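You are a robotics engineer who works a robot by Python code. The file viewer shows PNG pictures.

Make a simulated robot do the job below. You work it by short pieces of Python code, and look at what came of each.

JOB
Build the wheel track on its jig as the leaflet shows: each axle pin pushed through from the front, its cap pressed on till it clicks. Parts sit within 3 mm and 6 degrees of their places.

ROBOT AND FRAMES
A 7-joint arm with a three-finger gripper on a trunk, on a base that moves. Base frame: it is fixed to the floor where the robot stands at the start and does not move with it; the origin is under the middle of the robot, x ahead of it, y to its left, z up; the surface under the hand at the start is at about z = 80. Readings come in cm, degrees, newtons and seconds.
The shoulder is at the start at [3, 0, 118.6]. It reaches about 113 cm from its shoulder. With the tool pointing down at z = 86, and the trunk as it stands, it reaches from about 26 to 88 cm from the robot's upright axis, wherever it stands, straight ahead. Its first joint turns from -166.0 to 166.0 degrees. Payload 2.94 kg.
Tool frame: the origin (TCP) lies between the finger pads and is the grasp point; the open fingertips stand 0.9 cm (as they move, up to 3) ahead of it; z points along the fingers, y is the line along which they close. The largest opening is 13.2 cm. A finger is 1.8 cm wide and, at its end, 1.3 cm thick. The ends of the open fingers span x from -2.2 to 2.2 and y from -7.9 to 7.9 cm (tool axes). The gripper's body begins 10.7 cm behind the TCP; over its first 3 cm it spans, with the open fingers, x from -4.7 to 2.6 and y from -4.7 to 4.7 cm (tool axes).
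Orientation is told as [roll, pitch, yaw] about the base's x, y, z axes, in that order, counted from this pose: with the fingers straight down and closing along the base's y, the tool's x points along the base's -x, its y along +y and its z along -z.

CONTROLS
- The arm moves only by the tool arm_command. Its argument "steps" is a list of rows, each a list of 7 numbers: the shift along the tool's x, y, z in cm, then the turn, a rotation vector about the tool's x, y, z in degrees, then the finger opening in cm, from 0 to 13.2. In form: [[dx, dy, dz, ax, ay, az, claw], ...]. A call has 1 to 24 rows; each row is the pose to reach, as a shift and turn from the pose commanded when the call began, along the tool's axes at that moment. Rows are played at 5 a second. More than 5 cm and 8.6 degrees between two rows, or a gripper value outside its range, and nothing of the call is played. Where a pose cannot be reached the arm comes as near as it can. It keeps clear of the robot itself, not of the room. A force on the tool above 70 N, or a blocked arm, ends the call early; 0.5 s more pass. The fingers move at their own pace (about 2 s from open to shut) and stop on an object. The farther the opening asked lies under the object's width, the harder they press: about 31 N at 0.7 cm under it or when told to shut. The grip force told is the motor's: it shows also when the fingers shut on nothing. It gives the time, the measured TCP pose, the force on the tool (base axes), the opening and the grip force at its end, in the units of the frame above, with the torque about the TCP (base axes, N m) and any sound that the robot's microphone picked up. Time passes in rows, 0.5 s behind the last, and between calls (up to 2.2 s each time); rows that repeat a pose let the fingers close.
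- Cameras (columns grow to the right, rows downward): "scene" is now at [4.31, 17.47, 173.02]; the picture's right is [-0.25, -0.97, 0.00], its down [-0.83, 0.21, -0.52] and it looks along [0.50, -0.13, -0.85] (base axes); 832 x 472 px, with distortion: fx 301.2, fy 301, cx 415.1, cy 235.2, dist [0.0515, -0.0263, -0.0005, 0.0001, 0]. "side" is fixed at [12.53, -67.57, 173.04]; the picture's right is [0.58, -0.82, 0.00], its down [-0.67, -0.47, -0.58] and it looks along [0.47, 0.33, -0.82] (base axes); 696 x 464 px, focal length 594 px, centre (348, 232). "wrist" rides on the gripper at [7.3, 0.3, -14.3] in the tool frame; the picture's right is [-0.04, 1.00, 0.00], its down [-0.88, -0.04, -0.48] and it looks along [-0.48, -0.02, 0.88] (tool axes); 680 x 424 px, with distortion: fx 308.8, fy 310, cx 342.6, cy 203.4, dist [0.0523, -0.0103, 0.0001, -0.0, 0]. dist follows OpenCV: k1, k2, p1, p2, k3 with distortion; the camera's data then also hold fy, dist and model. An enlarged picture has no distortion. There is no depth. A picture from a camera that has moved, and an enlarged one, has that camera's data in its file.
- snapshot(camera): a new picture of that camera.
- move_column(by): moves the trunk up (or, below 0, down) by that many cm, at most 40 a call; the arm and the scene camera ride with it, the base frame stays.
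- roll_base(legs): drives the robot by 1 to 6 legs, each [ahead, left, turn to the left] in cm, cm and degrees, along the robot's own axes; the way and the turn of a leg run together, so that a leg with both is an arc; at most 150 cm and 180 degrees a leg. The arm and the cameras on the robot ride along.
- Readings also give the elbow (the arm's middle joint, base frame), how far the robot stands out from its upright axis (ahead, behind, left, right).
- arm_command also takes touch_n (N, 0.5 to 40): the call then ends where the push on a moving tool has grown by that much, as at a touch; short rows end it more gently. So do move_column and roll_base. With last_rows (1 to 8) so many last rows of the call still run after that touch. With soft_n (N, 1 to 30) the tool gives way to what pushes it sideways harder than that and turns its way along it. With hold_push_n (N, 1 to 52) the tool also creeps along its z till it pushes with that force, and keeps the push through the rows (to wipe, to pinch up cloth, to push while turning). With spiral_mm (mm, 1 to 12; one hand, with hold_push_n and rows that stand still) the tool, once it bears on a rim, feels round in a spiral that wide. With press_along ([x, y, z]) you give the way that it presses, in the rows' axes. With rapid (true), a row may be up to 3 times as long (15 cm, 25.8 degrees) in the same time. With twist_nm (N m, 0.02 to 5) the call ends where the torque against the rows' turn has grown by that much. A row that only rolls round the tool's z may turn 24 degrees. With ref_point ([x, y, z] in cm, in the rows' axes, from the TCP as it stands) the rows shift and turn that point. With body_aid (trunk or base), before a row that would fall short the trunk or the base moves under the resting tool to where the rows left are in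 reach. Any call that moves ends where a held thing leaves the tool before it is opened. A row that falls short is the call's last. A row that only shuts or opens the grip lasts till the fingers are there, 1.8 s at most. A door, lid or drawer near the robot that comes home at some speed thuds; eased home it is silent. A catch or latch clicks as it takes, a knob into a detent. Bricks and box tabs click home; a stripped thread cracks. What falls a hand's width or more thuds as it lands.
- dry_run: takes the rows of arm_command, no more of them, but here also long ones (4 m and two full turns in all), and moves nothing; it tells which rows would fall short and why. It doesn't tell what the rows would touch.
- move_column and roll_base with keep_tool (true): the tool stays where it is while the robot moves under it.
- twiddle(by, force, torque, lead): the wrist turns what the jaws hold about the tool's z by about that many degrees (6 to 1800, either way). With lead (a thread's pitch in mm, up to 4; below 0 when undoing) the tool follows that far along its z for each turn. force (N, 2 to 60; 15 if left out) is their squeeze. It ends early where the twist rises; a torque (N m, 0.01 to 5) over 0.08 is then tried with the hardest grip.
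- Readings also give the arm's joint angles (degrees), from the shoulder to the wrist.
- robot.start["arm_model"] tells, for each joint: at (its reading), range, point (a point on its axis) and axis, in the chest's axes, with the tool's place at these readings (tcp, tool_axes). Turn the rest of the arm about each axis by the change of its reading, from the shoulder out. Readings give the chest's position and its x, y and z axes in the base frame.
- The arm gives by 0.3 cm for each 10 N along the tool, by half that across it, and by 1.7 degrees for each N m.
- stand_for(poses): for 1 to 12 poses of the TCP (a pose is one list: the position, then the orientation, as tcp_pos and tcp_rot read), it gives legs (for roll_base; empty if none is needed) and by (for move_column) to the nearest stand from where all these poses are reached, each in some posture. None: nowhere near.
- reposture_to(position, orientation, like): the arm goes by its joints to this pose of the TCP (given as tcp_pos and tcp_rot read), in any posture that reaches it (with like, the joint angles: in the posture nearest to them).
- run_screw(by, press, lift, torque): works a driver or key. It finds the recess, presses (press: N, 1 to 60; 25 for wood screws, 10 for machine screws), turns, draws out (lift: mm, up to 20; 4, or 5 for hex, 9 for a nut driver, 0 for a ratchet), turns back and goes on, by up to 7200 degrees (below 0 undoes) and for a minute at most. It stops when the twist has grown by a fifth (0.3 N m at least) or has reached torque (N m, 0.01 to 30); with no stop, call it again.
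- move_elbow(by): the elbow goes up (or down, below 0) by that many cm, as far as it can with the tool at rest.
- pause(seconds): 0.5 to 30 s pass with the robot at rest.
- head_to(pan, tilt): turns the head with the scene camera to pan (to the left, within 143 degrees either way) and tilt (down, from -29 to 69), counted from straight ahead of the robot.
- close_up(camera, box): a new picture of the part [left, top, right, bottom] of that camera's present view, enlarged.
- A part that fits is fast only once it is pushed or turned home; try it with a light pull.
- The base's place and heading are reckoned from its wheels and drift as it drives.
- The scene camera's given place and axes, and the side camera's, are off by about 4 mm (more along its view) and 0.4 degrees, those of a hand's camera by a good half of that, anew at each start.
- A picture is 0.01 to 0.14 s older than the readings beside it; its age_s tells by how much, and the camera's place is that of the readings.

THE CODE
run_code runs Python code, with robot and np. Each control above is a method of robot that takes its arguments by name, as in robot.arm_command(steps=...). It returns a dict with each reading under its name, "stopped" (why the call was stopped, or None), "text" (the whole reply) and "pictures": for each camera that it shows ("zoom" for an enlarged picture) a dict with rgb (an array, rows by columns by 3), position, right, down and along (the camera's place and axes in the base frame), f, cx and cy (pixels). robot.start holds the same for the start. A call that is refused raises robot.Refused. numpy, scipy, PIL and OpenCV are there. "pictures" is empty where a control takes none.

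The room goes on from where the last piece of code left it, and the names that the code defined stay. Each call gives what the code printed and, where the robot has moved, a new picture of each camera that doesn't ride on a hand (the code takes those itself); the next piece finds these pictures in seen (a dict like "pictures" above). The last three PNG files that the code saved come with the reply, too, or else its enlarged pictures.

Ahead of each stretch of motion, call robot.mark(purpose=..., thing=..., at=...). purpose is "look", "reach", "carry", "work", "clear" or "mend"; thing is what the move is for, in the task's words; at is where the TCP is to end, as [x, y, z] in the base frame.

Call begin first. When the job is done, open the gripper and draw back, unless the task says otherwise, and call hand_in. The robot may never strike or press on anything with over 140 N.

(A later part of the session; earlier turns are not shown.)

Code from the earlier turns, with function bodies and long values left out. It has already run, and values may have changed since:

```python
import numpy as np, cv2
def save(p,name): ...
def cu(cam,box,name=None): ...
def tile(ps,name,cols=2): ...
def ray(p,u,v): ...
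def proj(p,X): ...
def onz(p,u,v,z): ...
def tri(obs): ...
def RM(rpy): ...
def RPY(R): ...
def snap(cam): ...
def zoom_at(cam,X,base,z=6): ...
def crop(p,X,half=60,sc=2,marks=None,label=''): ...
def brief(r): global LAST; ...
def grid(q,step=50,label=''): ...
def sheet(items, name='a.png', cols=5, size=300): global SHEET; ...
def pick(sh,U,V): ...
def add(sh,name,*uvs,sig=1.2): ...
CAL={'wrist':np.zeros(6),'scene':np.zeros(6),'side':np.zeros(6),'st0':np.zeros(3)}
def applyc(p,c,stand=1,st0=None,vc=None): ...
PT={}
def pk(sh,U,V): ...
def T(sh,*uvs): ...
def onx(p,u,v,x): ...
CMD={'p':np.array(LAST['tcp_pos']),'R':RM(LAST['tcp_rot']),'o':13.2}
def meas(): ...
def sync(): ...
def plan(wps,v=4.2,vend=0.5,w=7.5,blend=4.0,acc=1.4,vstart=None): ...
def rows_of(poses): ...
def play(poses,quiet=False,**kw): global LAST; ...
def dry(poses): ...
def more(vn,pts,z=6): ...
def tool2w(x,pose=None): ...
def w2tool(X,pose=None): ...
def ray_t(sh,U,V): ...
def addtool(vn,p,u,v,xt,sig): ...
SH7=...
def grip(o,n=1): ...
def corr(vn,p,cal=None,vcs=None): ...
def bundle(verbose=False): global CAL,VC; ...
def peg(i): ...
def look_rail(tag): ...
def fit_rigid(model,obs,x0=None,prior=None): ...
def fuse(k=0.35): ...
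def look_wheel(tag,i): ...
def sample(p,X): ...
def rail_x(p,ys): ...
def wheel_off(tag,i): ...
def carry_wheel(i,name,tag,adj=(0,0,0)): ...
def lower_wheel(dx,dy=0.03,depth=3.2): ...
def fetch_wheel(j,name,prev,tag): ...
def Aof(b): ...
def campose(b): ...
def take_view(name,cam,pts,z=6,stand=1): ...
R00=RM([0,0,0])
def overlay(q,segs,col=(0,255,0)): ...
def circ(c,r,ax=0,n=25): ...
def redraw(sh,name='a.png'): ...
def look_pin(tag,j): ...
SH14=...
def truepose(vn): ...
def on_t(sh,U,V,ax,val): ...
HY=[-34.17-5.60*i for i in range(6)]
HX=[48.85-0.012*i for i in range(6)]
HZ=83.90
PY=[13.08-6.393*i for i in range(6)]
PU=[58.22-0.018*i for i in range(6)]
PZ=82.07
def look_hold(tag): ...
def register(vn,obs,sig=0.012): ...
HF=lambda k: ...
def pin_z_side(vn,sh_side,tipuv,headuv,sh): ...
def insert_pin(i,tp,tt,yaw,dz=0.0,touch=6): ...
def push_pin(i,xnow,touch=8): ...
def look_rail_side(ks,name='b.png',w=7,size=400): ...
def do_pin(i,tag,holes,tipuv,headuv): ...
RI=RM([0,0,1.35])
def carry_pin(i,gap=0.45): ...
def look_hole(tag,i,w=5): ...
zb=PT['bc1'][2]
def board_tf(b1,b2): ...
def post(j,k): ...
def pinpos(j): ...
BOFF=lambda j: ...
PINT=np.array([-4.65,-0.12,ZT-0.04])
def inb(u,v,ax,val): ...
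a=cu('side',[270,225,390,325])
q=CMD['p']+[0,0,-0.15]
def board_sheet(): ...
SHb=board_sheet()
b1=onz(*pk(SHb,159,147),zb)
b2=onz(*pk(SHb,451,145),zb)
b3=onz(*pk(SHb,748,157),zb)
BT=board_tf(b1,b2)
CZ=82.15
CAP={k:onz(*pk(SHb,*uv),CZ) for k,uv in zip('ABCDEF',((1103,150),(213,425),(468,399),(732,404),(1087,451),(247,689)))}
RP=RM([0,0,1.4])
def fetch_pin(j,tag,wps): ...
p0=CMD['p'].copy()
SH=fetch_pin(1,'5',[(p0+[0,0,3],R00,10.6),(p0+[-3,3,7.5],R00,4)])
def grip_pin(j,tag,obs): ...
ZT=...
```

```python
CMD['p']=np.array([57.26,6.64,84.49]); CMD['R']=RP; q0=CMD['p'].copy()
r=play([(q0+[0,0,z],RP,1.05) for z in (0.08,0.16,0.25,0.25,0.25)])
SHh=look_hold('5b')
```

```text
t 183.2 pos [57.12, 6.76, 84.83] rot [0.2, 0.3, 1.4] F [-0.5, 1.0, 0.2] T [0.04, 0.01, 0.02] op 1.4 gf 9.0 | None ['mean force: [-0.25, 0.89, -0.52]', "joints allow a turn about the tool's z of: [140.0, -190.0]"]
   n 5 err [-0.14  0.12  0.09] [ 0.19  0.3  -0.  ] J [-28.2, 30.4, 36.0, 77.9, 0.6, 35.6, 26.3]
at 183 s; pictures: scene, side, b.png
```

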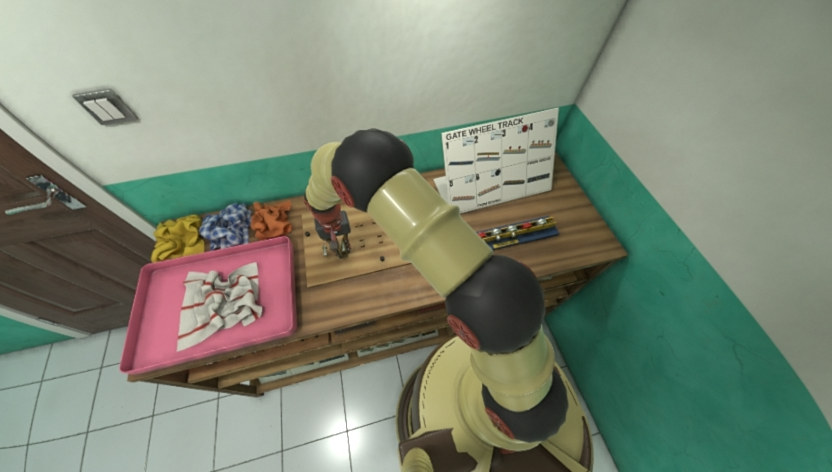

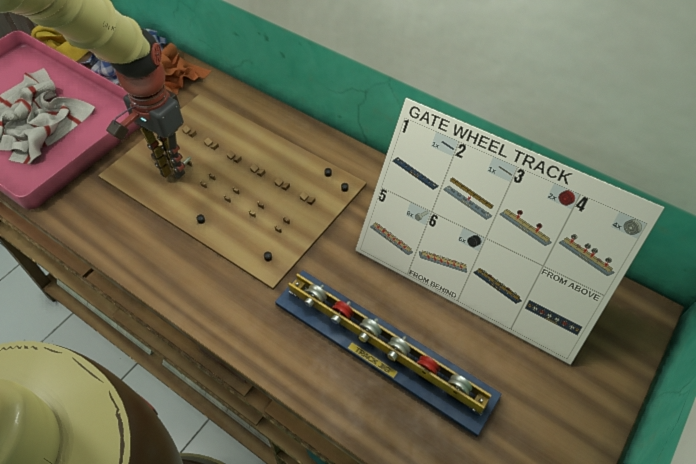

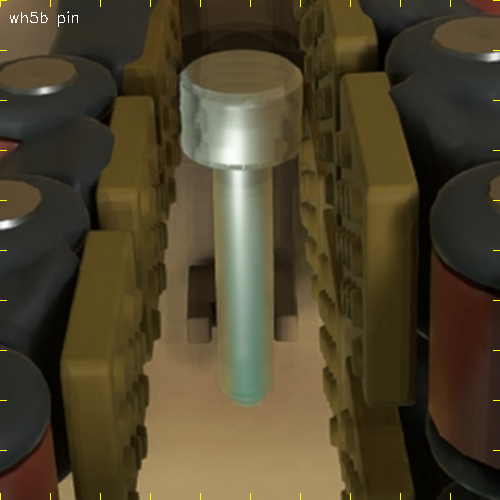

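```python
q0=CMD['p'].copy()
r=play([(q0+[0,0,z],RP,1.05) for z in (0.25,0.6,1.0)],touch_n=4.5); assert not r['stopped'] and r['ft_force'][2]>-2.2
def carry_pin(i,gap=0.45):
    p0=CMD['p'].copy(); pre=np.array([HX[i]-gap,HY[i]+0.08,HZ])-RI@PINT
    robot.mark(purpose='carry',thing='axle pin',at=list(pre))
    wps=[(p0+[0,0,4.0],RI,0.4),(np.array([43.0,-30,90.0]),RI,0.4),(pre+[-0.7,2.5,2.2],RI,0.4),(pre+[-0.5,0,0.3],RI,0.4),(pre,RI,0.4)]
    CMD['o']=0.4
    return play(plan(wps,v=4.6,vend=0.35,acc=1.2,vstart=0.9))
PINT=np.array([-4.62,-0.12,ZT-0.04])
r=carry_pin(4)
def look_hole(tag,i,nb,w=5):
    V=take_view('wi'+tag,'wrist',{'pin':tool2w([-2.6,0,2.4])},z=3.5)
    more('wi'+tag,{'n%d'%k:[HX[k],HY[k],HZ] for k in nb},z=5)
    its=[('wi'+tag,'pin',tool2w([-2.6,0,2.4],(V['pos'],V['R'])),6.3)]+[('wi'+tag,'n%d'%k,[HX[k],HY[k],HZ],w) for k in nb if 'n%d'%k in V['pics']]
    more('wi'+tag,{'end':PT['RFRt']},z=5)
    if 'end' in V['pics']: its.append(('wi'+tag,'end',PT['RFRt'],5))
    return sheet(its,'a.png',cols=3,size=500)
SH=look_hole('5',4,[2])
```

```text
t 184.3 pos [57.21, 6.75, 85.65] rot [0.2, 0.3, 1.4] F [-0.5, -1.0, -0.3] T [0.04, 0.0, 0.02] op 1.4 gf 9.2 | None ["joints allow a turn about the tool's z of: [140.0, -190.0]"]
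   n 3 err [-0.05  0.11 -0.09] [ 0.19  0.3  -0.  ] J [-28.2, 29.5, 35.6, 78.2, 0.5, 36.4, 26.4]
t 189.3 pos [43.72, -56.46, 85.97] rot [0.2, 0.2, 1.4] F [0.1, -0.4, -0.6] T [0.02, -0.01, 0.02] op 1.4 gf 31.3 | None ["joints allow a turn about the tool's z of: [210.0, -130.0]"]
   n 20 err [-0.01  0.02 -0.31] [0.2  0.2  0.05] J [40.0, 19.3, 41.0, 90.5, 0.2, 29.2, -41.6]
at 189 s; pictures: scene, side, a.png
```

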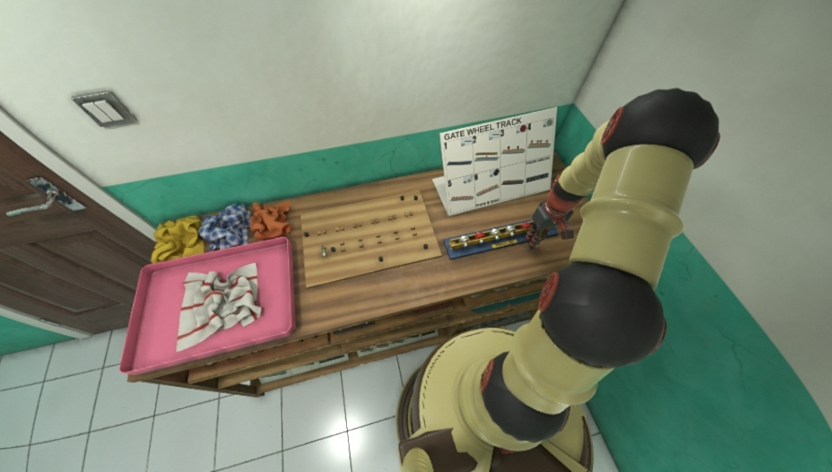

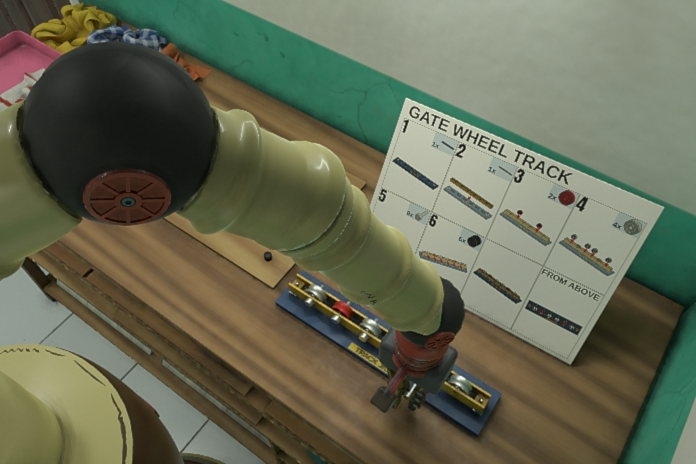

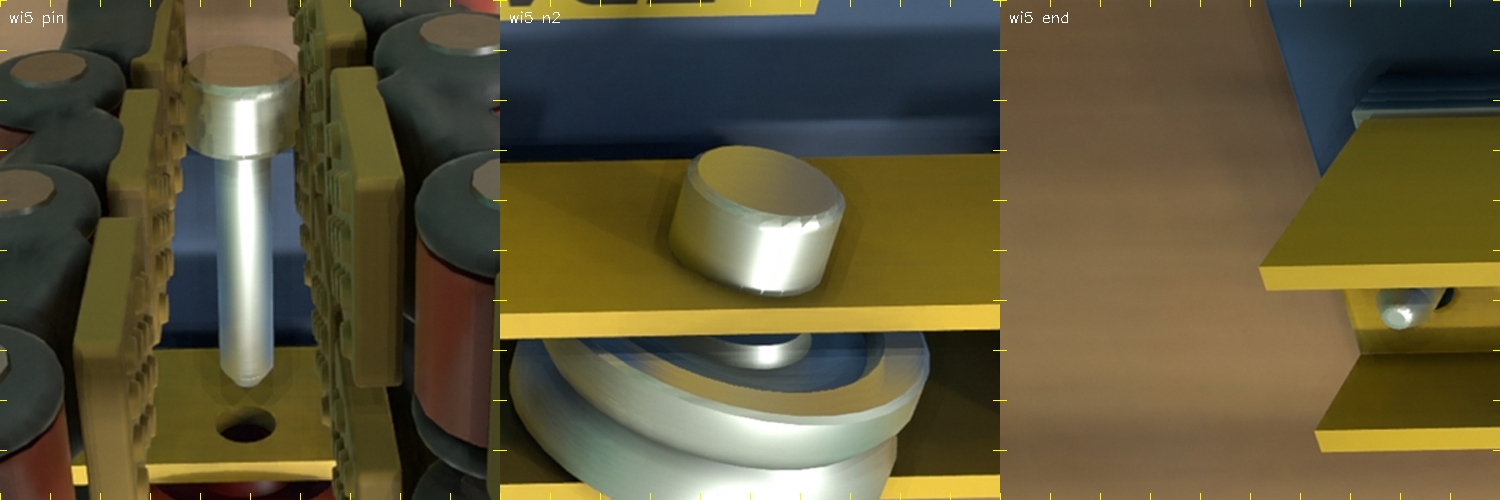

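```python
def do_pin(i,tag,lms,tipuv,headuv):
    tp=register('wi'+tag,[(X,(SH,u,v)) for X,u,v in lms]); zt=PINT[2]
    tt=on_t(SH,*tipuv,2,zt); hh=on_t(SH,*headuv,2,zt); ax=tp[1]@(tt-hh)
    yaw=-np.degrees(np.arctan2(ax[1],ax[0])); print('true',tp[0],'true-cmd',tp[0]-CMD['p'],'tip',tt,'head',hh,'len',np.linalg.norm(ax).round(2),'yaw',round(yaw,1))
    assert abs(yaw)<4 and 4.4<np.linalg.norm(ax)<4.75
    off=tp[0]-CMD['p']
    r=insert_pin(i,tp,tt,yaw); assert not r['stopped']
    r=push_pin(i,HX[i]-2.37)
    assert r['tcp_pos'][0]+2.2>HX[i]-0.94-0.2
do_pin(4,'5',[(HF(4),245.5,425),(PT['RFRt'],1259,267),(PT['RBRt'],1321,452),(HF(2)+[-0.94,-0.02,-0.08],766,180)],(247,384),(243,67))
p0=CMD['p'].copy()
SH=fetch_pin(0,'6',[(p0+[-1.5,0,0.6],R00,2.3),(p0+[-1.5,1.5,4.5],R00,2.3),(np.array([47,-28,91.0]),R00,2.3)]); SHs=look_rail_side([3,4])
```

```text
reg [-0.19 -0.05  0.02  0.08 -0.01 -0.09] res 1.6
true [ 43.67 -56.53  86.05] true-cmd [-0.07 -0.05 -0.23] tip [-4.64 -0.12  2.38] head [-0.08  0.02  2.38] len 4.56 yaw 0.4
shift [ 0.   -0.07  0.26] travel 2.766860315902399
t 191.4 pos [46.29, -56.52, 86.22] rot [0.2, 0.2, 1.8] F [-1.3, -4.0, -2.1] T [-0.11, 0.09, -0.12] op 1.4 gf 30.6 | None ["joints allow a turn about the tool's z of: [210.0, -130.0]"]
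   n 9 err [-0.21  0.03 -0.32] [0.19 0.21 0.03] J [38.2, 21.3, 39.8, 87.8, 0.2, 31.0, -40.1]
t 196.0 pos [44.33, -58.14, 85.8] rot [0.4, 0.4, 0.3] F [-3.5, -0.9, 0.1] T [-0.05, 0.07, 0.04] op 2.33 gf 0.1 | stopped in row 10: the force on the tool changed by as much as was asked; the commanded pose now lies on the row's line, as far along as the tool got ["joints allow a turn about the tool's z of: [210.0, -130.0]", "stopped in row 10: the force on the tool changed by as much as was asked; the commanded pose now lies on the row's line, as far along as the tool got"]
   n 14 err [-1.75  0.11 -0.29] [0.4 0.4 0.3] J [40.8, 21.5, 40.1, 88.1, 0.1, 30.7, -41.1]
head face at 46.53 home 47.862
Traceback (most recent call last):
  File "code68", line 11, in <module>
    do_pin(4,'5',[(HF(4),245.5,425),(PT['RFRt'],1259,267),(PT['RBRt'],1321,452),(HF(2)+[-0.94,-0.02,-0.08],766,180)],(247,384),(243,67))
    ~~~~~~^^^^^^^^^^^^^^^^^^^^^^^^^^^^^^^^^^^^^^^^^^^^^^^^^^^^^^^^^^^^^^^^^^^^^^^^^^^^^^^^^^^^^^^^^^^^^^^^^^^^^^^^^^^^^^^^^^^^^^^^^^^^^^
  File "code68", line 10, in do_pin
    assert r['tcp_pos'][0]+2.2>HX[i]-0.94-0.2
           ^^^^^^^^^^^^^^^^^^^^^^^^^^^^^^^^^^
AssertionError
at 196 s; pictures: scene, side
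```

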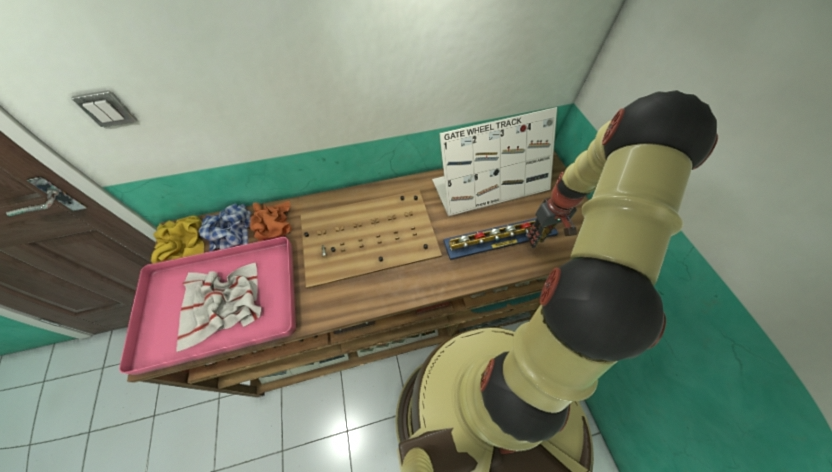

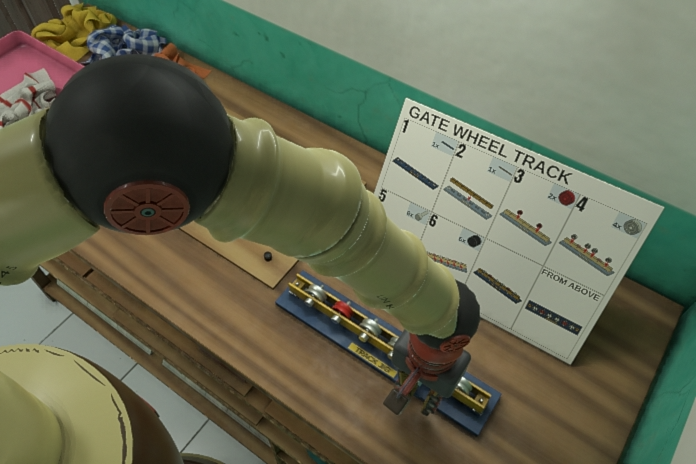

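```python
X=np.array([HX[4],HY[4],HZ])
V=take_view('wj5','wrist',{'a':X},z=3); take_view('cj5','scene',{'a':X}); more('s',{'a':X}); print(V['pos'],RPY(V['R']))
SHj=sheet([('wj5','a',X,9),('cj5','a',X,10),('s','a',X,10)],'a.png',cols=3,size=520)
```

```text
[ 44.46 -58.08  85.77] [0.18 0.37 0.3 ]
at 196 s; pictures: a.png
```

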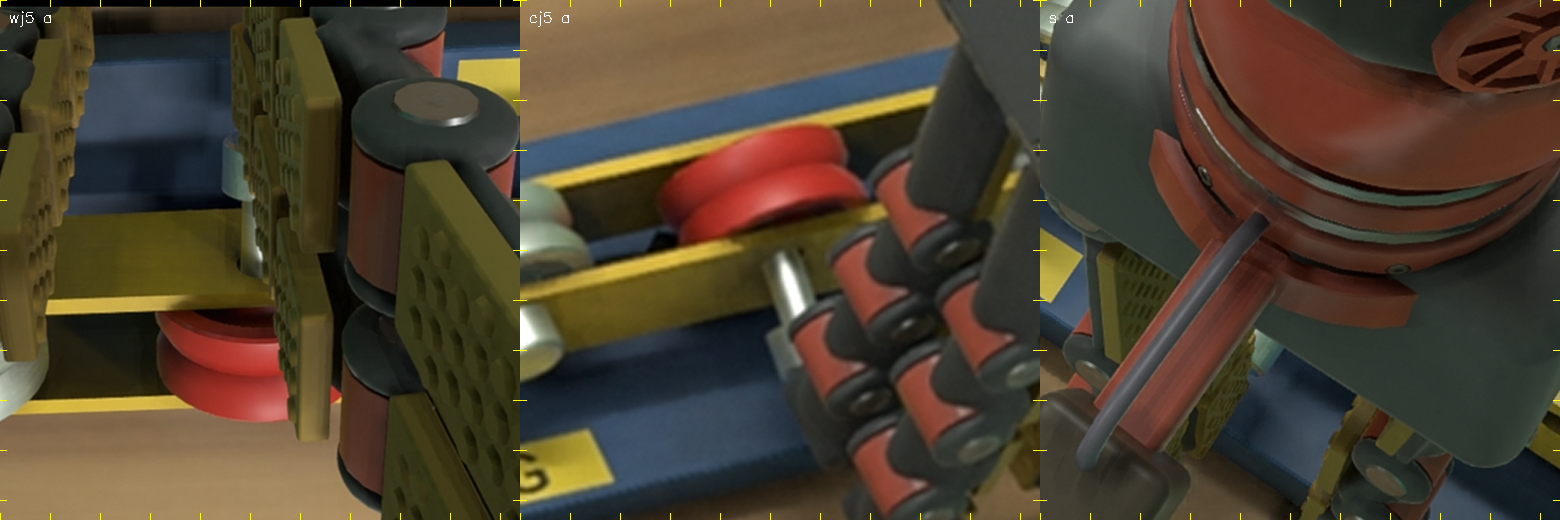

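```python
more('wj5',{'b':X+[-1.5,0,0]},z=6); more('cj5',{'b':X+[-1.5,0,0]},z=6)
SHj=sheet([('wj5','b',X+[-1.0,0,0],4),('cj5','b',X+[-1.0,0,0],5)],'a.png',cols=2,size=600)
for q in SHj[:-1]: overlay(q,[circ(X,.4),circ(X+[-1.35,0,0],.7),circ(X+[-2.29,0,0],.7),[X+[0,-3,.79],X+[0,3,.79]],[X+[0,-3,-1.87],X+[0,3,-1.87]]])
redraw(SHj)
```

```text
at 196 s; pictures: a.png
```

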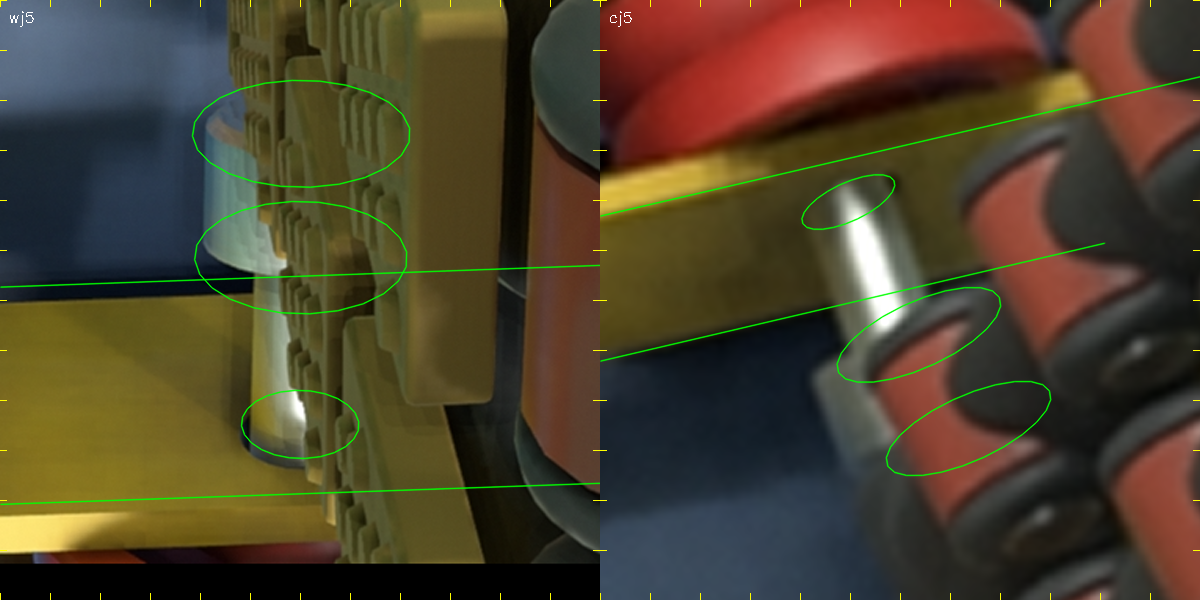

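```python
robot.mark(purpose='mend',thing='axle pin',at=[45.7,-58.15,86.1])
p0=CMD['p'].copy(); print(p0)
# the finger bears on the head now; 1.35 cm remain
xs=[(0.0,0.12),(0.03,0.25),(0.08,0.36),(0.2,0.42),(0.4,0.42),(0.7,0.42),(1.0,0.42),(1.2,0.42),(1.35,0.42),(1.45,0.42)]
r=play([(p0+[x,0,z],R00,2.3) for x,z in xs],touch_n=6)
print('head face at',r['tcp_pos'][0]+2.2)
take_view('cj5b','scene',{'a':X}); SHj=sheet([('cj5b','a',X,10)],'a.png',cols=1,size=520)
```

```text
[ 44.4  -58.25  86.09]
t 198.2 pos [45.78, -58.16, 86.29] rot [0.3, 0.3, 0.2] F [-1.6, -0.6, 0.0] T [0.01, -0.02, 0.02] op 2.33 gf 0.0 | None ["joints allow a turn about the tool's z of: [210.0, -130.0]"]
   n 10 err [-0.07  0.09 -0.22] [0.3 0.3 0.2] J [40.0, 22.2, 39.3, 86.8, 0.3, 31.9, -40.4]
head face at 47.980000000000004
at 198 s; pictures: scene, side, a.png
```

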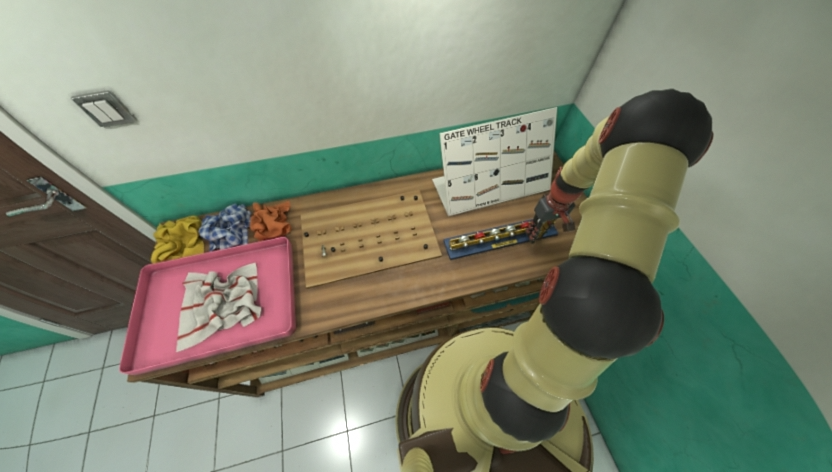

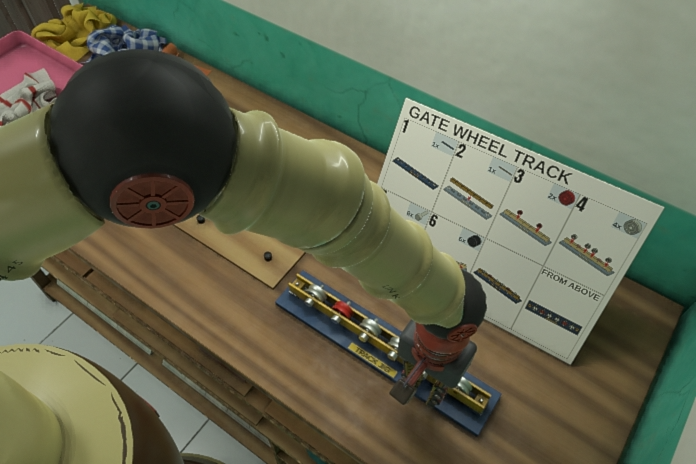

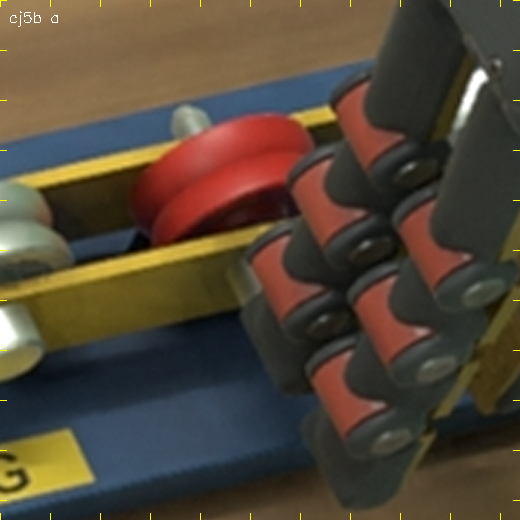

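```python
p0=CMD['p'].copy()
SH=fetch_pin(0,'6',[(p0+[-1.5,0,0.6],R00,2.3),(p0+[-1.5,1.5,4.5],R00,2.3),(np.array([47,-28,91.0]),R00,2.3)]); SHs=look_rail_side([3,4])
```

```text
t 204.9 pos [57.2, 13.03, 84.66] rot [0.0, -0.1, 1.7] F [-0.7, 0.4, -0.6] T [-0.01, -0.02, 0.0] op 2.08 gf 0.1 | None ["joints allow a turn about the tool's z of: [140.0, -200.0]"]
   n 25 err [ 0.04 -0.01  0.17] [ 0.  -0.1  0.3] J [-33.4, 34.6, 33.5, 73.1, -0.1, 38.3, 31.9]
cam pose [57.21 13.11 84.5 ] [-0.12 -0.06  1.61]
at 205 s; pictures: scene, side, a.png, b.png
```

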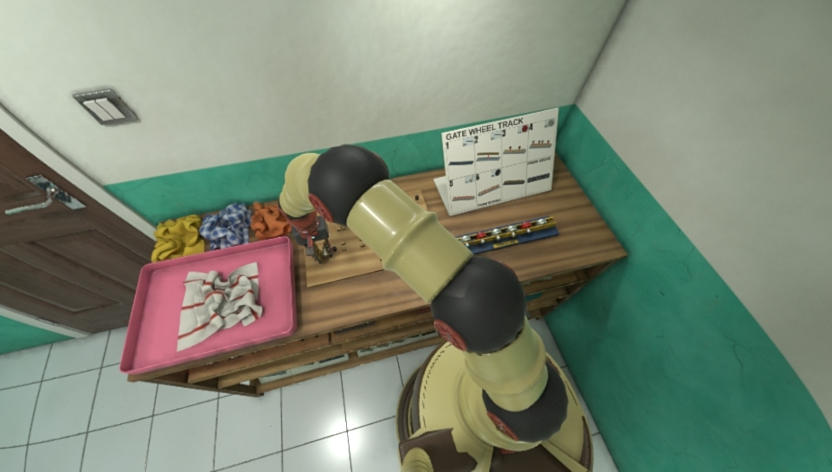

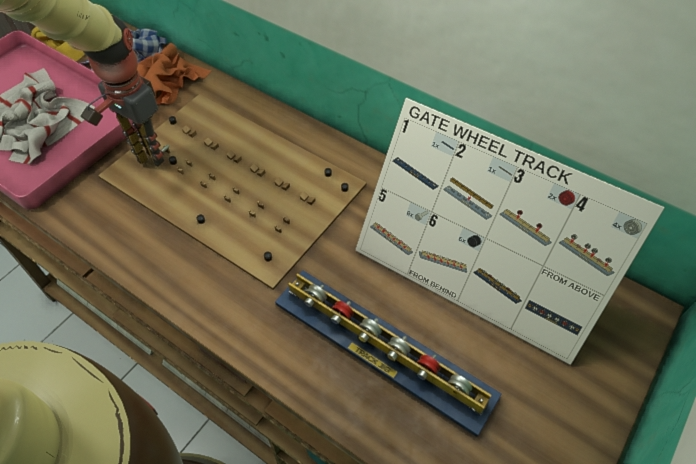

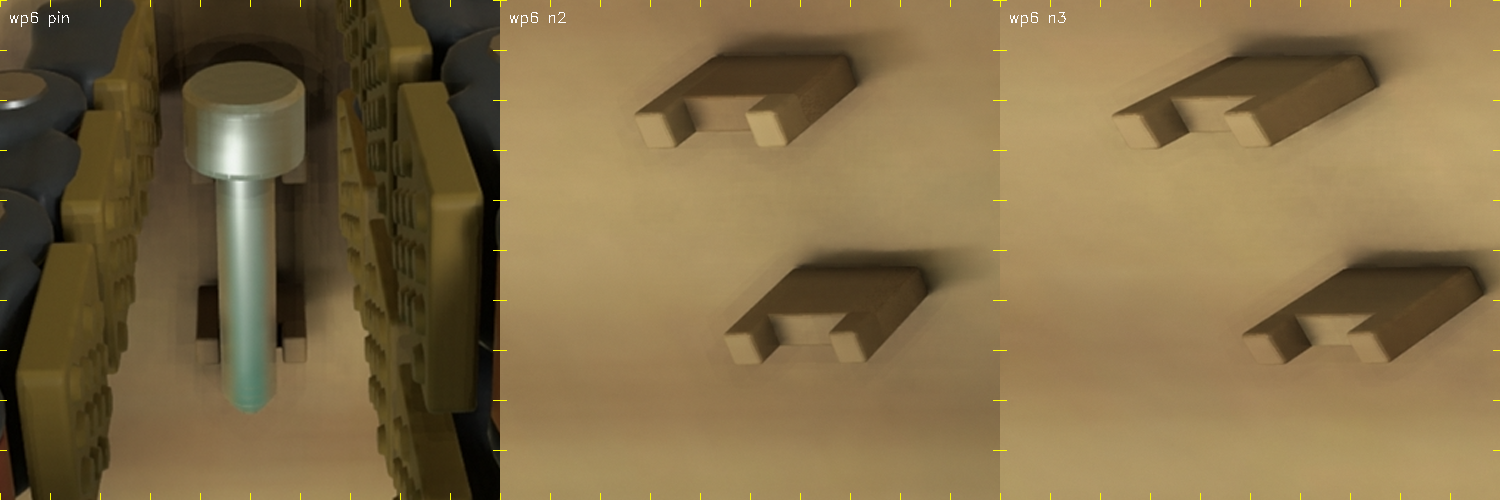

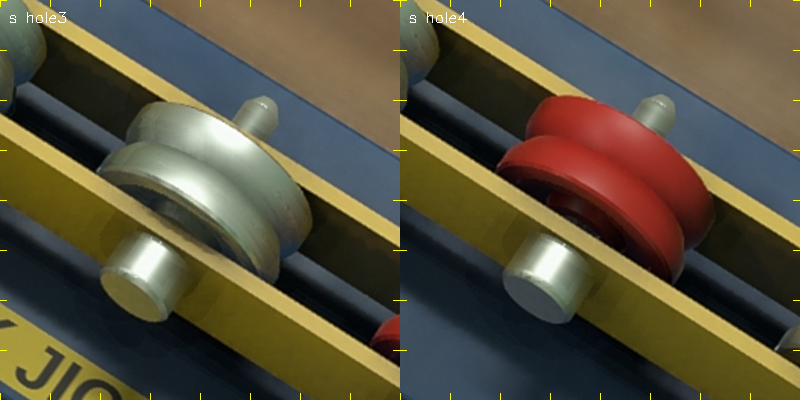

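```python
def grip_pin(j,tag,obs):
    tp=register('wp'+tag,[(post(jj,k),(SH,u,v)) for jj,k,u,v in obs])
    want=pinpos(j)+[-0.96,-0.03,2.42]; d=want-tp[0]; print('true',tp[0],RPY(tp[1]),'d',d,'true-cmd',tp[0]-CMD['p'])
    d[2]=0 if abs(d[2])<0.08 else d[2]; d[0]=0 if abs(d[0])<0.06 else d[0]; d[1]=0 if abs(d[1])<0.03 else d[1]
    q=CMD['p']+d
    r=play(([(q,RP,CMD['o'])] if np.any(d) else [])+[(q,RP,1.05)])
    assert 1.25<r['opening']<1.5
    CMD['p']=tp[0]+d; q=CMD['p'].copy()
    robot.mark(purpose='carry',thing='axle pin',at=list(q+[0,0,1.2]))
    r=play([(q+[0,0,z],RP,1.05) for z in (0.1,0.25,0.5,0.85,1.2)],touch_n=4.5)
    assert not r['stopped'] and r['ft_force'][2]>-2.2
    return q[2]-PZ
ZT=grip_pin(0,'6',[(0,'BR',207,351),(0,'BL',295,350),(2,'BR',744,349),(2,'BL',849,347),(2,'FR',656,131),(2,'FL',767,128),(3,'BR',1265,348),(3,'BL',1369,347),(3,'FR',1137,132),(3,'FL',1248,129)]); print(ZT)
PINT=np.array([-4.62,-0.12,ZT-0.04-0.0])
r=carry_pin(5)
SH=look_hole('6',5,[3,2])
```

```text
reg [ 0.04 -0.02  0.12  0.03  0.01 -0.01] res 1.2
true [57.25 13.09 84.62] [-0.09 -0.06  1.6 ] d [-0.03 -0.07 -0.13] true-cmd [0.09 0.05 0.13]
t 206.4 pos [57.1, 13.14, 84.39] rot [0.6, -0.1, 1.7] F [0.0, 2.8, -0.1] T [0.07, 0.0, 0.04] op 1.4 gf 9.5 | None ["joints allow a turn about the tool's z of: [140.0, -200.0]"]
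   n 2 err [-0.06  0.18  0.03] [ 0.6  -0.08  0.3 ] J [-33.2, 34.3, 33.8, 73.4, 0.5, 37.6, 31.1]
t 207.8 pos [57.06, 13.04, 85.64] rot [0.5, 0.0, 1.7] F [0.8, -0.2, 0.8] T [0.01, 0.02, 0.02] op 1.4 gf 9.1 | None ["joints allow a turn about the tool's z of: [140.0, -200.0]"]
   n 5 err [-0.19  0.02 -0.05] [0.5  0.01 0.3 ] J [-33.2, 33.5, 33.4, 73.7, 0.6, 38.7, 31.1]
2.4204244085370874
t 213.4 pos [43.61, -61.98, 85.91] rot [0.4, -0.1, 1.7] F [0.6, -0.2, -0.7] T [0.0, -0.01, 0.01] op 1.4 gf 31.3 | None ["joints allow a turn about the tool's z of: [210.0, -120.0]"]
   n 23 err [-0.11  0.1  -0.37] [ 0.4  -0.09  0.35] J [44.5, 23.5, 39.0, 85.3, 0.7, 32.3, -46.7]
at 213 s; pictures: scene, side, a.png
```

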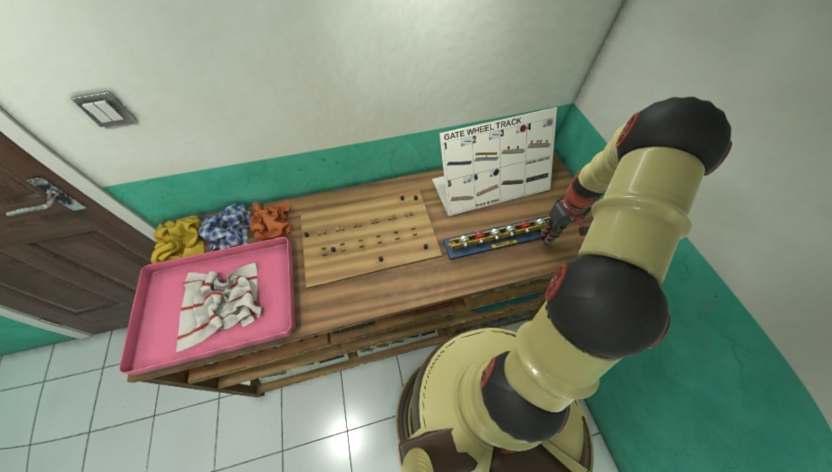

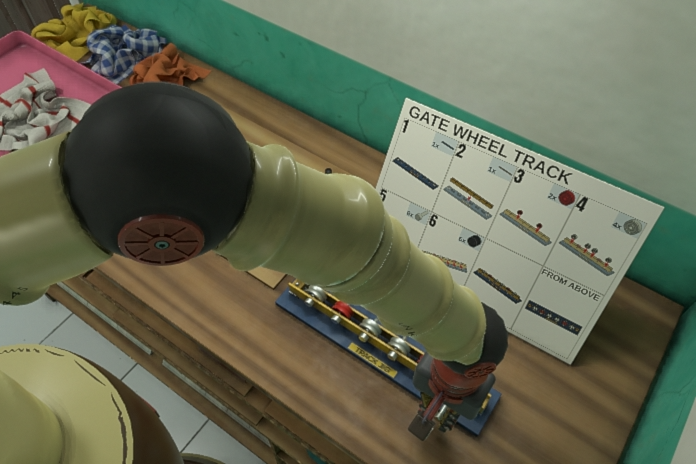

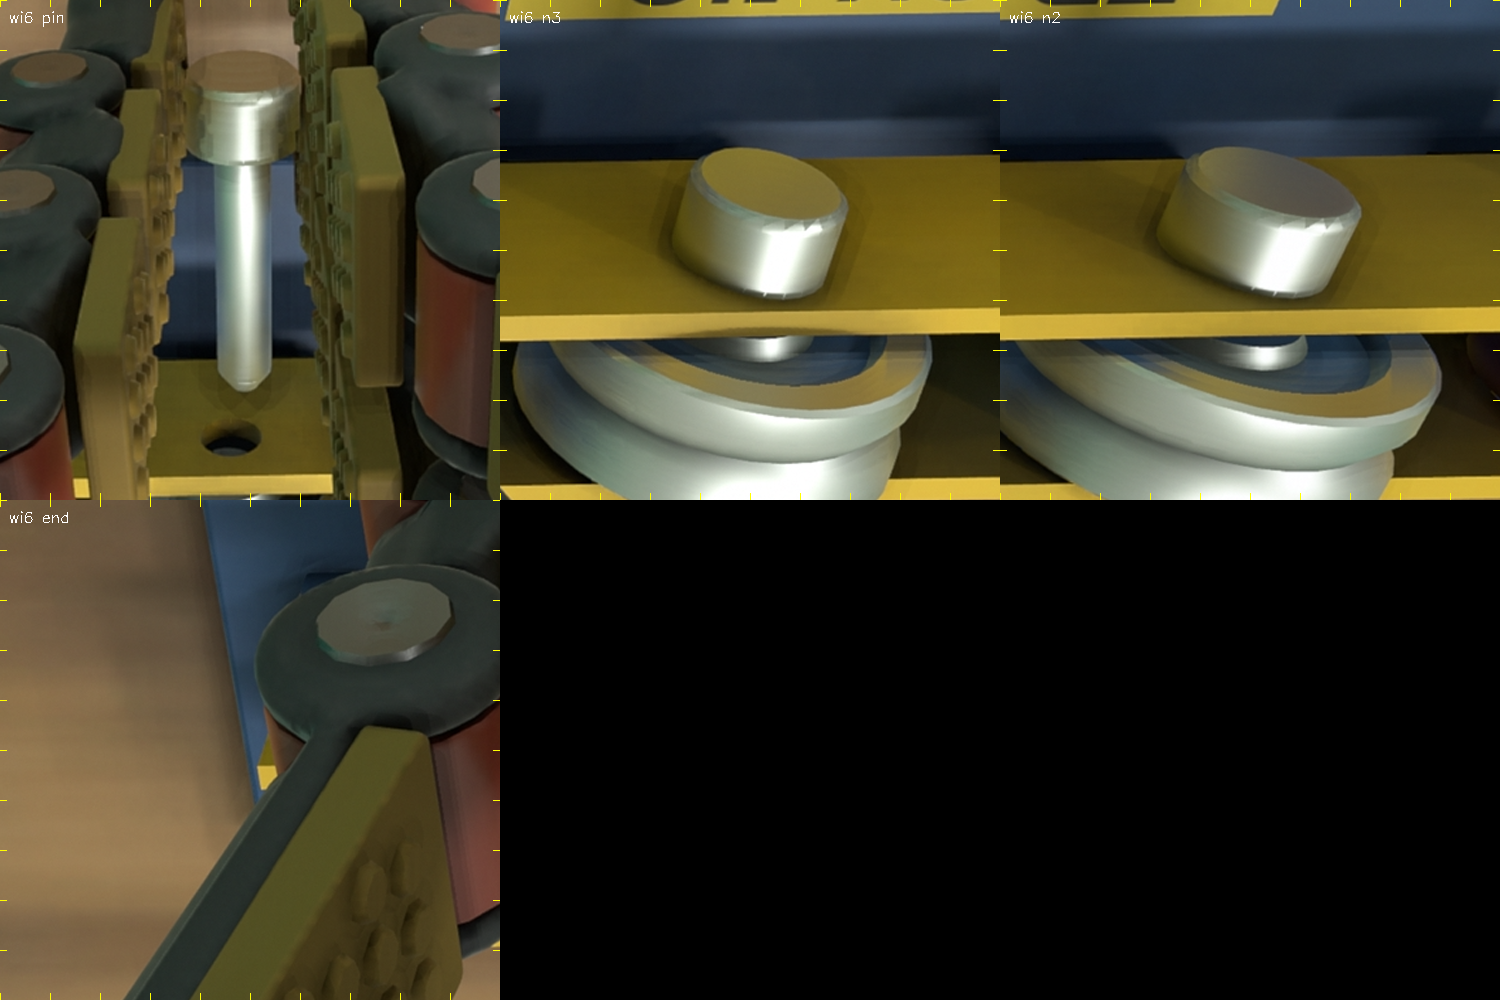

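```python
def push_pin(i,xnow,touch=8):
    p0=CMD['p'].copy(); Rc=CMD['R'].copy(); off=p0[0]-xnow
    home=HX[i]-0.94-2.2+off
    robot.mark(purpose='work',thing='axle pin',at=[HX[i]-3.14,HY[i]-1.7,86.0])
    o=2.3
    ps=[(p0,Rc,o),(p0+[-0.7,0,0],Rc,o),(p0+[-1.8,0,-0.25],Rc,o),(p0+[-2.6,-0.15,-0.5],Rc,o),(p0+[-2.75,-0.9,-0.55],Rc,o),(p0+[-2.65,-1.6,-0.55],R00,o)]
    b=p0+[0,-1.7,-0.55]
    for x,z in ((p0[0]-2.35,0),(home-1.25,0.08),(home-1.0,0.18),(home-0.7,0.2),(home-0.35,0.2),(home-0.1,0.2),(home+0.15,0.2),(home+0.33,0.2)):
        ps.append((np.array([x,b[1],b[2]+z]),R00,o))
    r=play(ps,touch_n=touch)
    if r['stopped']:
        CMD['p']=np.array([r['tcp_pos'][0]+off,b[1],b[2]+0.15]); CMD['R']=R00; CMD['o']=o
    print('head face at',r['tcp_pos'][0]+2.2,'home',HX[i]-0.94)
    return r
HY[5]-=0.04
do_pin(5,'6',[(HF(5)+[0,0.04,0],231.5,438),(PT['RFRt'],256,766),(HF(3)+[-0.94,-0.02,-0.08],768,183),(HF(2)+[-0.94,-0.02,-0.08],1271,182)],(244.5,388),(243.5,72))
HY[5]+=0.04
take_view('cj6','scene',{'a':HF(5)}); SHj=sheet([('cj6','a',HF(5),10)],'a.png',cols=1,size=400)
```

```text
reg [-0.19 -0.06  0.01  0.11  0.01  0.05] res 2.0
true [ 43.55 -61.96  85.88] true-cmd [-0.16  0.12 -0.4 ] tip [-4.71 -0.16  2.38] head [-0.15  0.02  2.38] len 4.56 yaw 0.5
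shift [-0.   -0.29  0.4 ] travel 2.8663199901008767
t 215.6 pos [46.57, -62.27, 86.26] rot [0.5, 0.1, 1.8] F [0.2, 0.9, -1.6] T [0.04, 0.03, 0.02] op 1.36 gf 30.9 | None ["joints allow a turn about the tool's z of: [210.0, -120.0]"]
   n 9 err [-0.01  0.1  -0.42] [ 0.5   0.12 -0.05] J [42.7, 26.1, 37.3, 82.0, 0.7, 34.8, -45.0]
t 219.8 pos [45.82, -64.04, 85.93] rot [0.3, 0.5, 0.4] F [-7.4, -1.3, 1.1] T [0.0, 0.15, 0.09] op 2.27 gf 0.0 | None ["joints allow a turn about the tool's z of: [210.0, -120.0]"]
   n 14 err [-0.32  0.03 -0.4 ] [0.3 0.5 0.4] J [44.1, 27.5, 36.8, 80.6, -0.2, 35.5, -44.2]
head face at 48.02 home 47.85
at 220 s; pictures: scene, side, a.png
```

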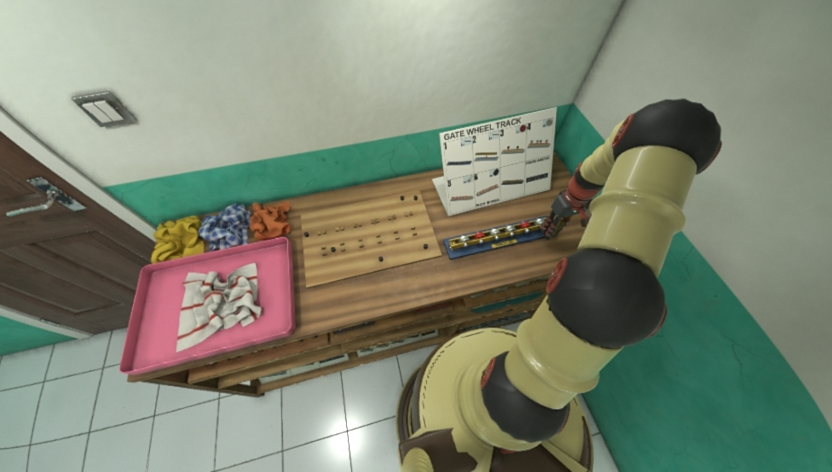

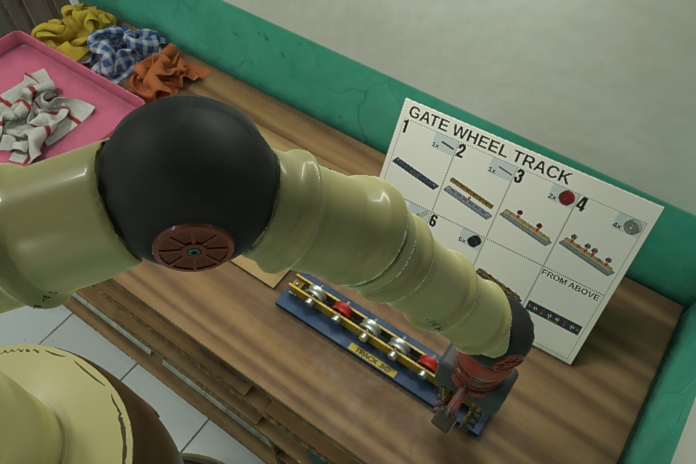

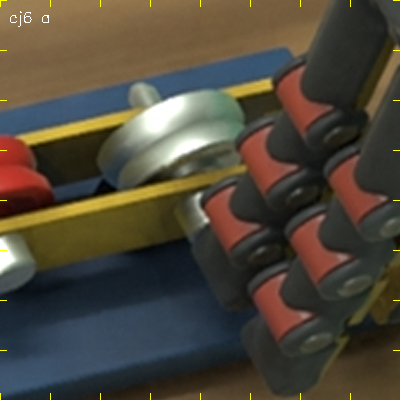

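```python
Sw=cu('side',[400,270,580,450]); Sw['view']='s'
Sl2=cu('side',[340,85,680,380]); Sl2['view']='s'
tp=meas(); segs=[]
def tring(zt,r,ax=2,c=(0,0)):
    return [tool2w(x,tp) for x in circ(np.array([c[0],c[1],zt]),r,ax)]
q=dict(Sw,rgb=Sw['rgb'].copy())
overlay(q,[tring(-26.8,4.5,1),tring(-21,4.5),[tool2w(x,tp) for x in ((-4.7,-4.7,-10.7),(2.6,-4.7,-10.7),(2.6,-4.7,-16),(-4.7,-4.7,-16),(-4.7,-4.7,-10.7))]])
tile([q,Sl2],'a.png')
# cap profile from stored close views
q=dict(SH14[0]); q['rgb']=cv2.resize(q['rgb'],None,fx=2,fy=2,interpolation=cv2.INTER_CUBIC); q.update(f=q['f']*2,cx=q['cx']*2+.5,cy=q['cy']*2+.5)
c=PT['capA_top']; overlay(q,[circ([c[0],c[1],80.73],.74,2),circ([c[0],c[1],82.03],.75,2)])
q2=dict(SH7[2]); q2['rgb']=cv2.resize(q2['rgb'],None,fx=1.8,fy=1.8,interpolation=cv2.INTER_CUBIC); q2.update(f=q2['f']*1.8,cx=q2['cx']*1.8+.4,cy=q2['cy']*1.8+.4)
overlay(q2,[circ([c[0],c[1],80.73],.74,2),circ([c[0],c[1],82.03],.75,2)])
tile([q['rgb'][150:620],q2['rgb'][80:550]],'b.png')
```

```text
at 220 s; pictures: a.png, b.png
```

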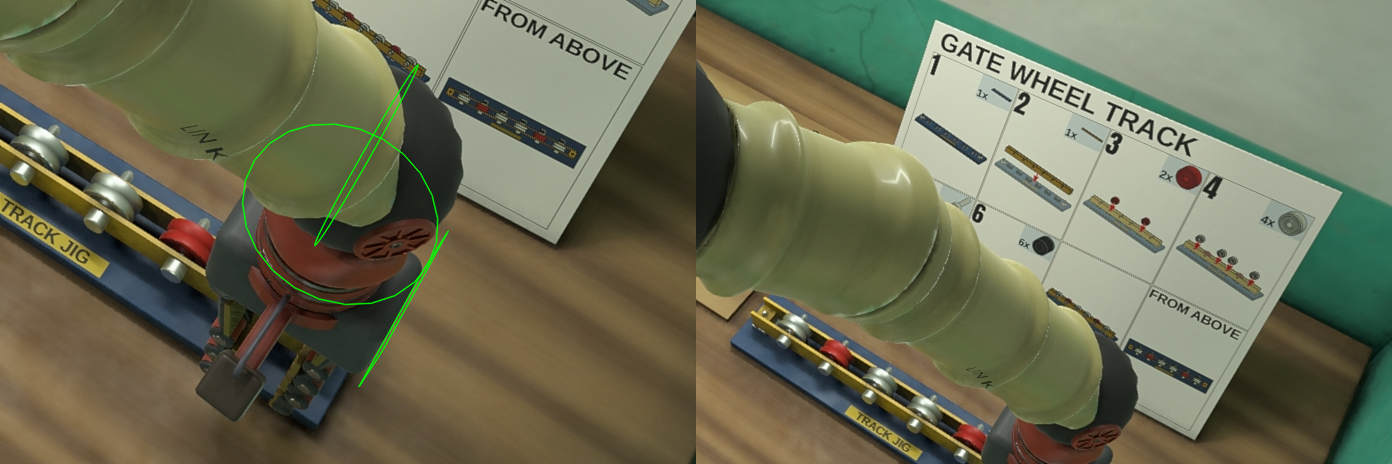

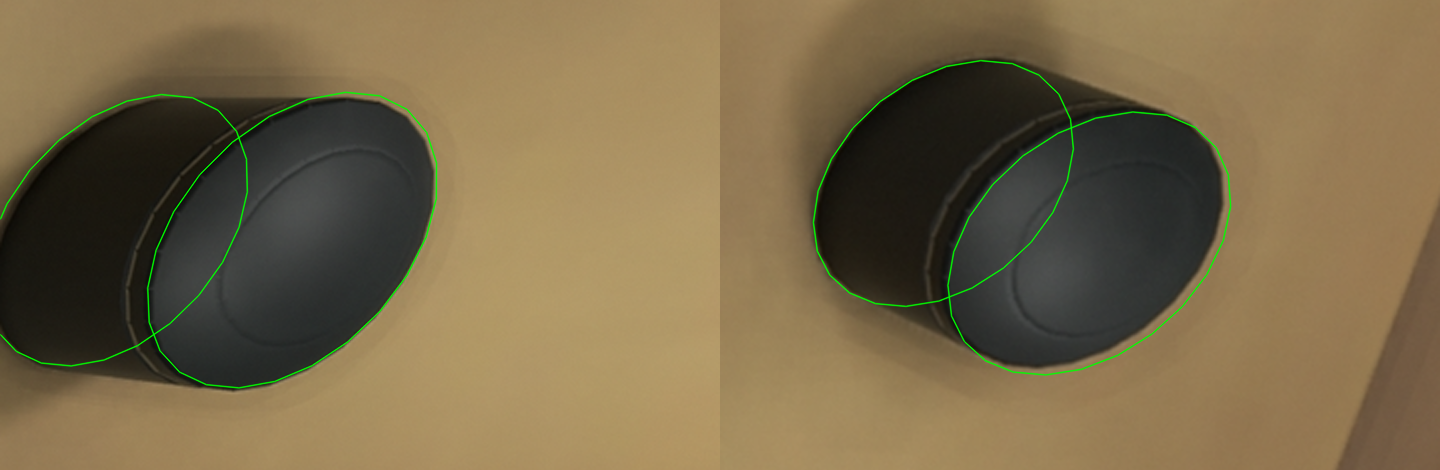

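```python
Slc=corr('s',Sl2); ZT_=80.2
Bq=onz(*(corr('s',Sw),555,243),ZT_); Aq=onz(applyc(a,CAL['side']),467,120,ZT_); print(Aq,Bq,np.linalg.norm(Aq-Bq))
e=(Bq-Aq)/np.linalg.norm(Bq-Aq); tops=[]
for P,uv in ((Aq,(240,21)),(Bq,(645,192))):
    o,d=ray(Slc,*uv); t=((P-o)@e)/(d@e); tops.append(o+t*d); print(tops[-1],np.linalg.norm(tops[-1]-P))
LN=np.cross(e,(tops[0]+tops[1]-Aq-Bq)/2); LN/=np.linalg.norm(LN); LN*=np.sign(LN[2]); print(LN)
KT=np.array([0.9,0.0,2.92])
def leaf_clear(p,R):
    W=p+R@[0,0,-26.8]; c=[(W-Aq)@LN-4.6]+[(p+R@[-4.7,y,z]-Aq)@LN for y in (-4.7,4.7) for z in (-10.7,-16)]
    return round(float(min(c)),2)
for gam in (35,37,39,41):
    R=RM([0,gam,0]); print(gam,[leaf_clear(np.array([HX[i]+3.57+0.3+1.04,HY[i],HZ])-R@KT,R) for i in range(6)])
J1C=np.array([3.2,-22.5])
def radial(p): return np.degrees(np.arctan2(p[1]-J1C[1],p[0]-J1C[0]))
AP=52
def pickpose(k,a=AP,yaw=None,h0=0.0,du=0.0):
    c=CAP[k]; yaw=radial(c) if yaw is None else yaw; R=RM([0,-a,yaw]); u=np.array([np.cos(np.radians(yaw)),np.sin(np.radians(yaw)),0])
    K=np.array([c[0],c[1],80.73+1.3*np.sin(np.radians(a))+h0])+du*u
    return K-R@KT,R
poses=[]
for k in 'BACDEF':
    p,R=pickpose(k); poses.append([*p,*RPY(R)]); print(k,np.array(poses[-1]))
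for i in (0,5):
    R=RM([0,38,0]); poses.append([*(np.array([HX[i]+4.9,HY[i],HZ])-R@KT),0,38,0])
print(robot.stand_for(poses=[[float(x) for x in p] for p in poses])['text'])
p0=CMD['p'].copy(); p,R=pickpose('B',h0=0.6)
dry(plan([(p0+[-1.5,0,0.6],R00,2.3),(p0+[-1.5,1.5,5],R00,2.3),(np.array([46,-30,92]),RM([0,-30,-8]),2.5),(p+[0,0,4],R,2.5),(p,R,2.5)]))
```

```text
[ 63.54 -33.34  80.2 ] [ 65.49 -75.22  80.2 ] 41.92902398811375
[ 78.58 -32.63 106.31] 30.13977020000234
[ 80.92 -74.5  105.91] 29.992974144433
[-0.86 -0.04  0.51]
35 [2.51, 2.74, 2.98, 3.21, 3.45, 3.68]
37 [1.48, 1.71, 1.95, 2.18, 2.42, 2.65]
39 [0.46, 0.69, 0.93, 1.16, 1.4, 1.63]
41 [-0.56, -0.33, -0.09, 0.14, 0.38, 0.61]
B [ 50.84 -21.29  84.26  -0.   -52.     1.46]
A [ 50.11  -5.86  84.26   0.   -52.    19.53]
C [ 72.37 -23.3   84.26  -0.   -52.    -0.66]
D [ 73.58 -18.39  84.26  -0.   -52.     3.34]
E [ 58.     8.98  84.26   0.   -52.    29.88]
F [ 66.43  17.27  84.26  -0.   -52.    32.17]
legs: [[0.0, -7.5, 0.0]]
by: 0.0
17 would fall short: row 13, 14, 15, 16, 17, 18 (row 13: joint 3, 5 at its end (1 is at the shoulder); short by 3.3 cm and 7.0 degrees; another posture of the arm reaches the last pose; with body_aid the robot looks for a place from which the rows are in reach)
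at 220 s; pictures: scene, side
```

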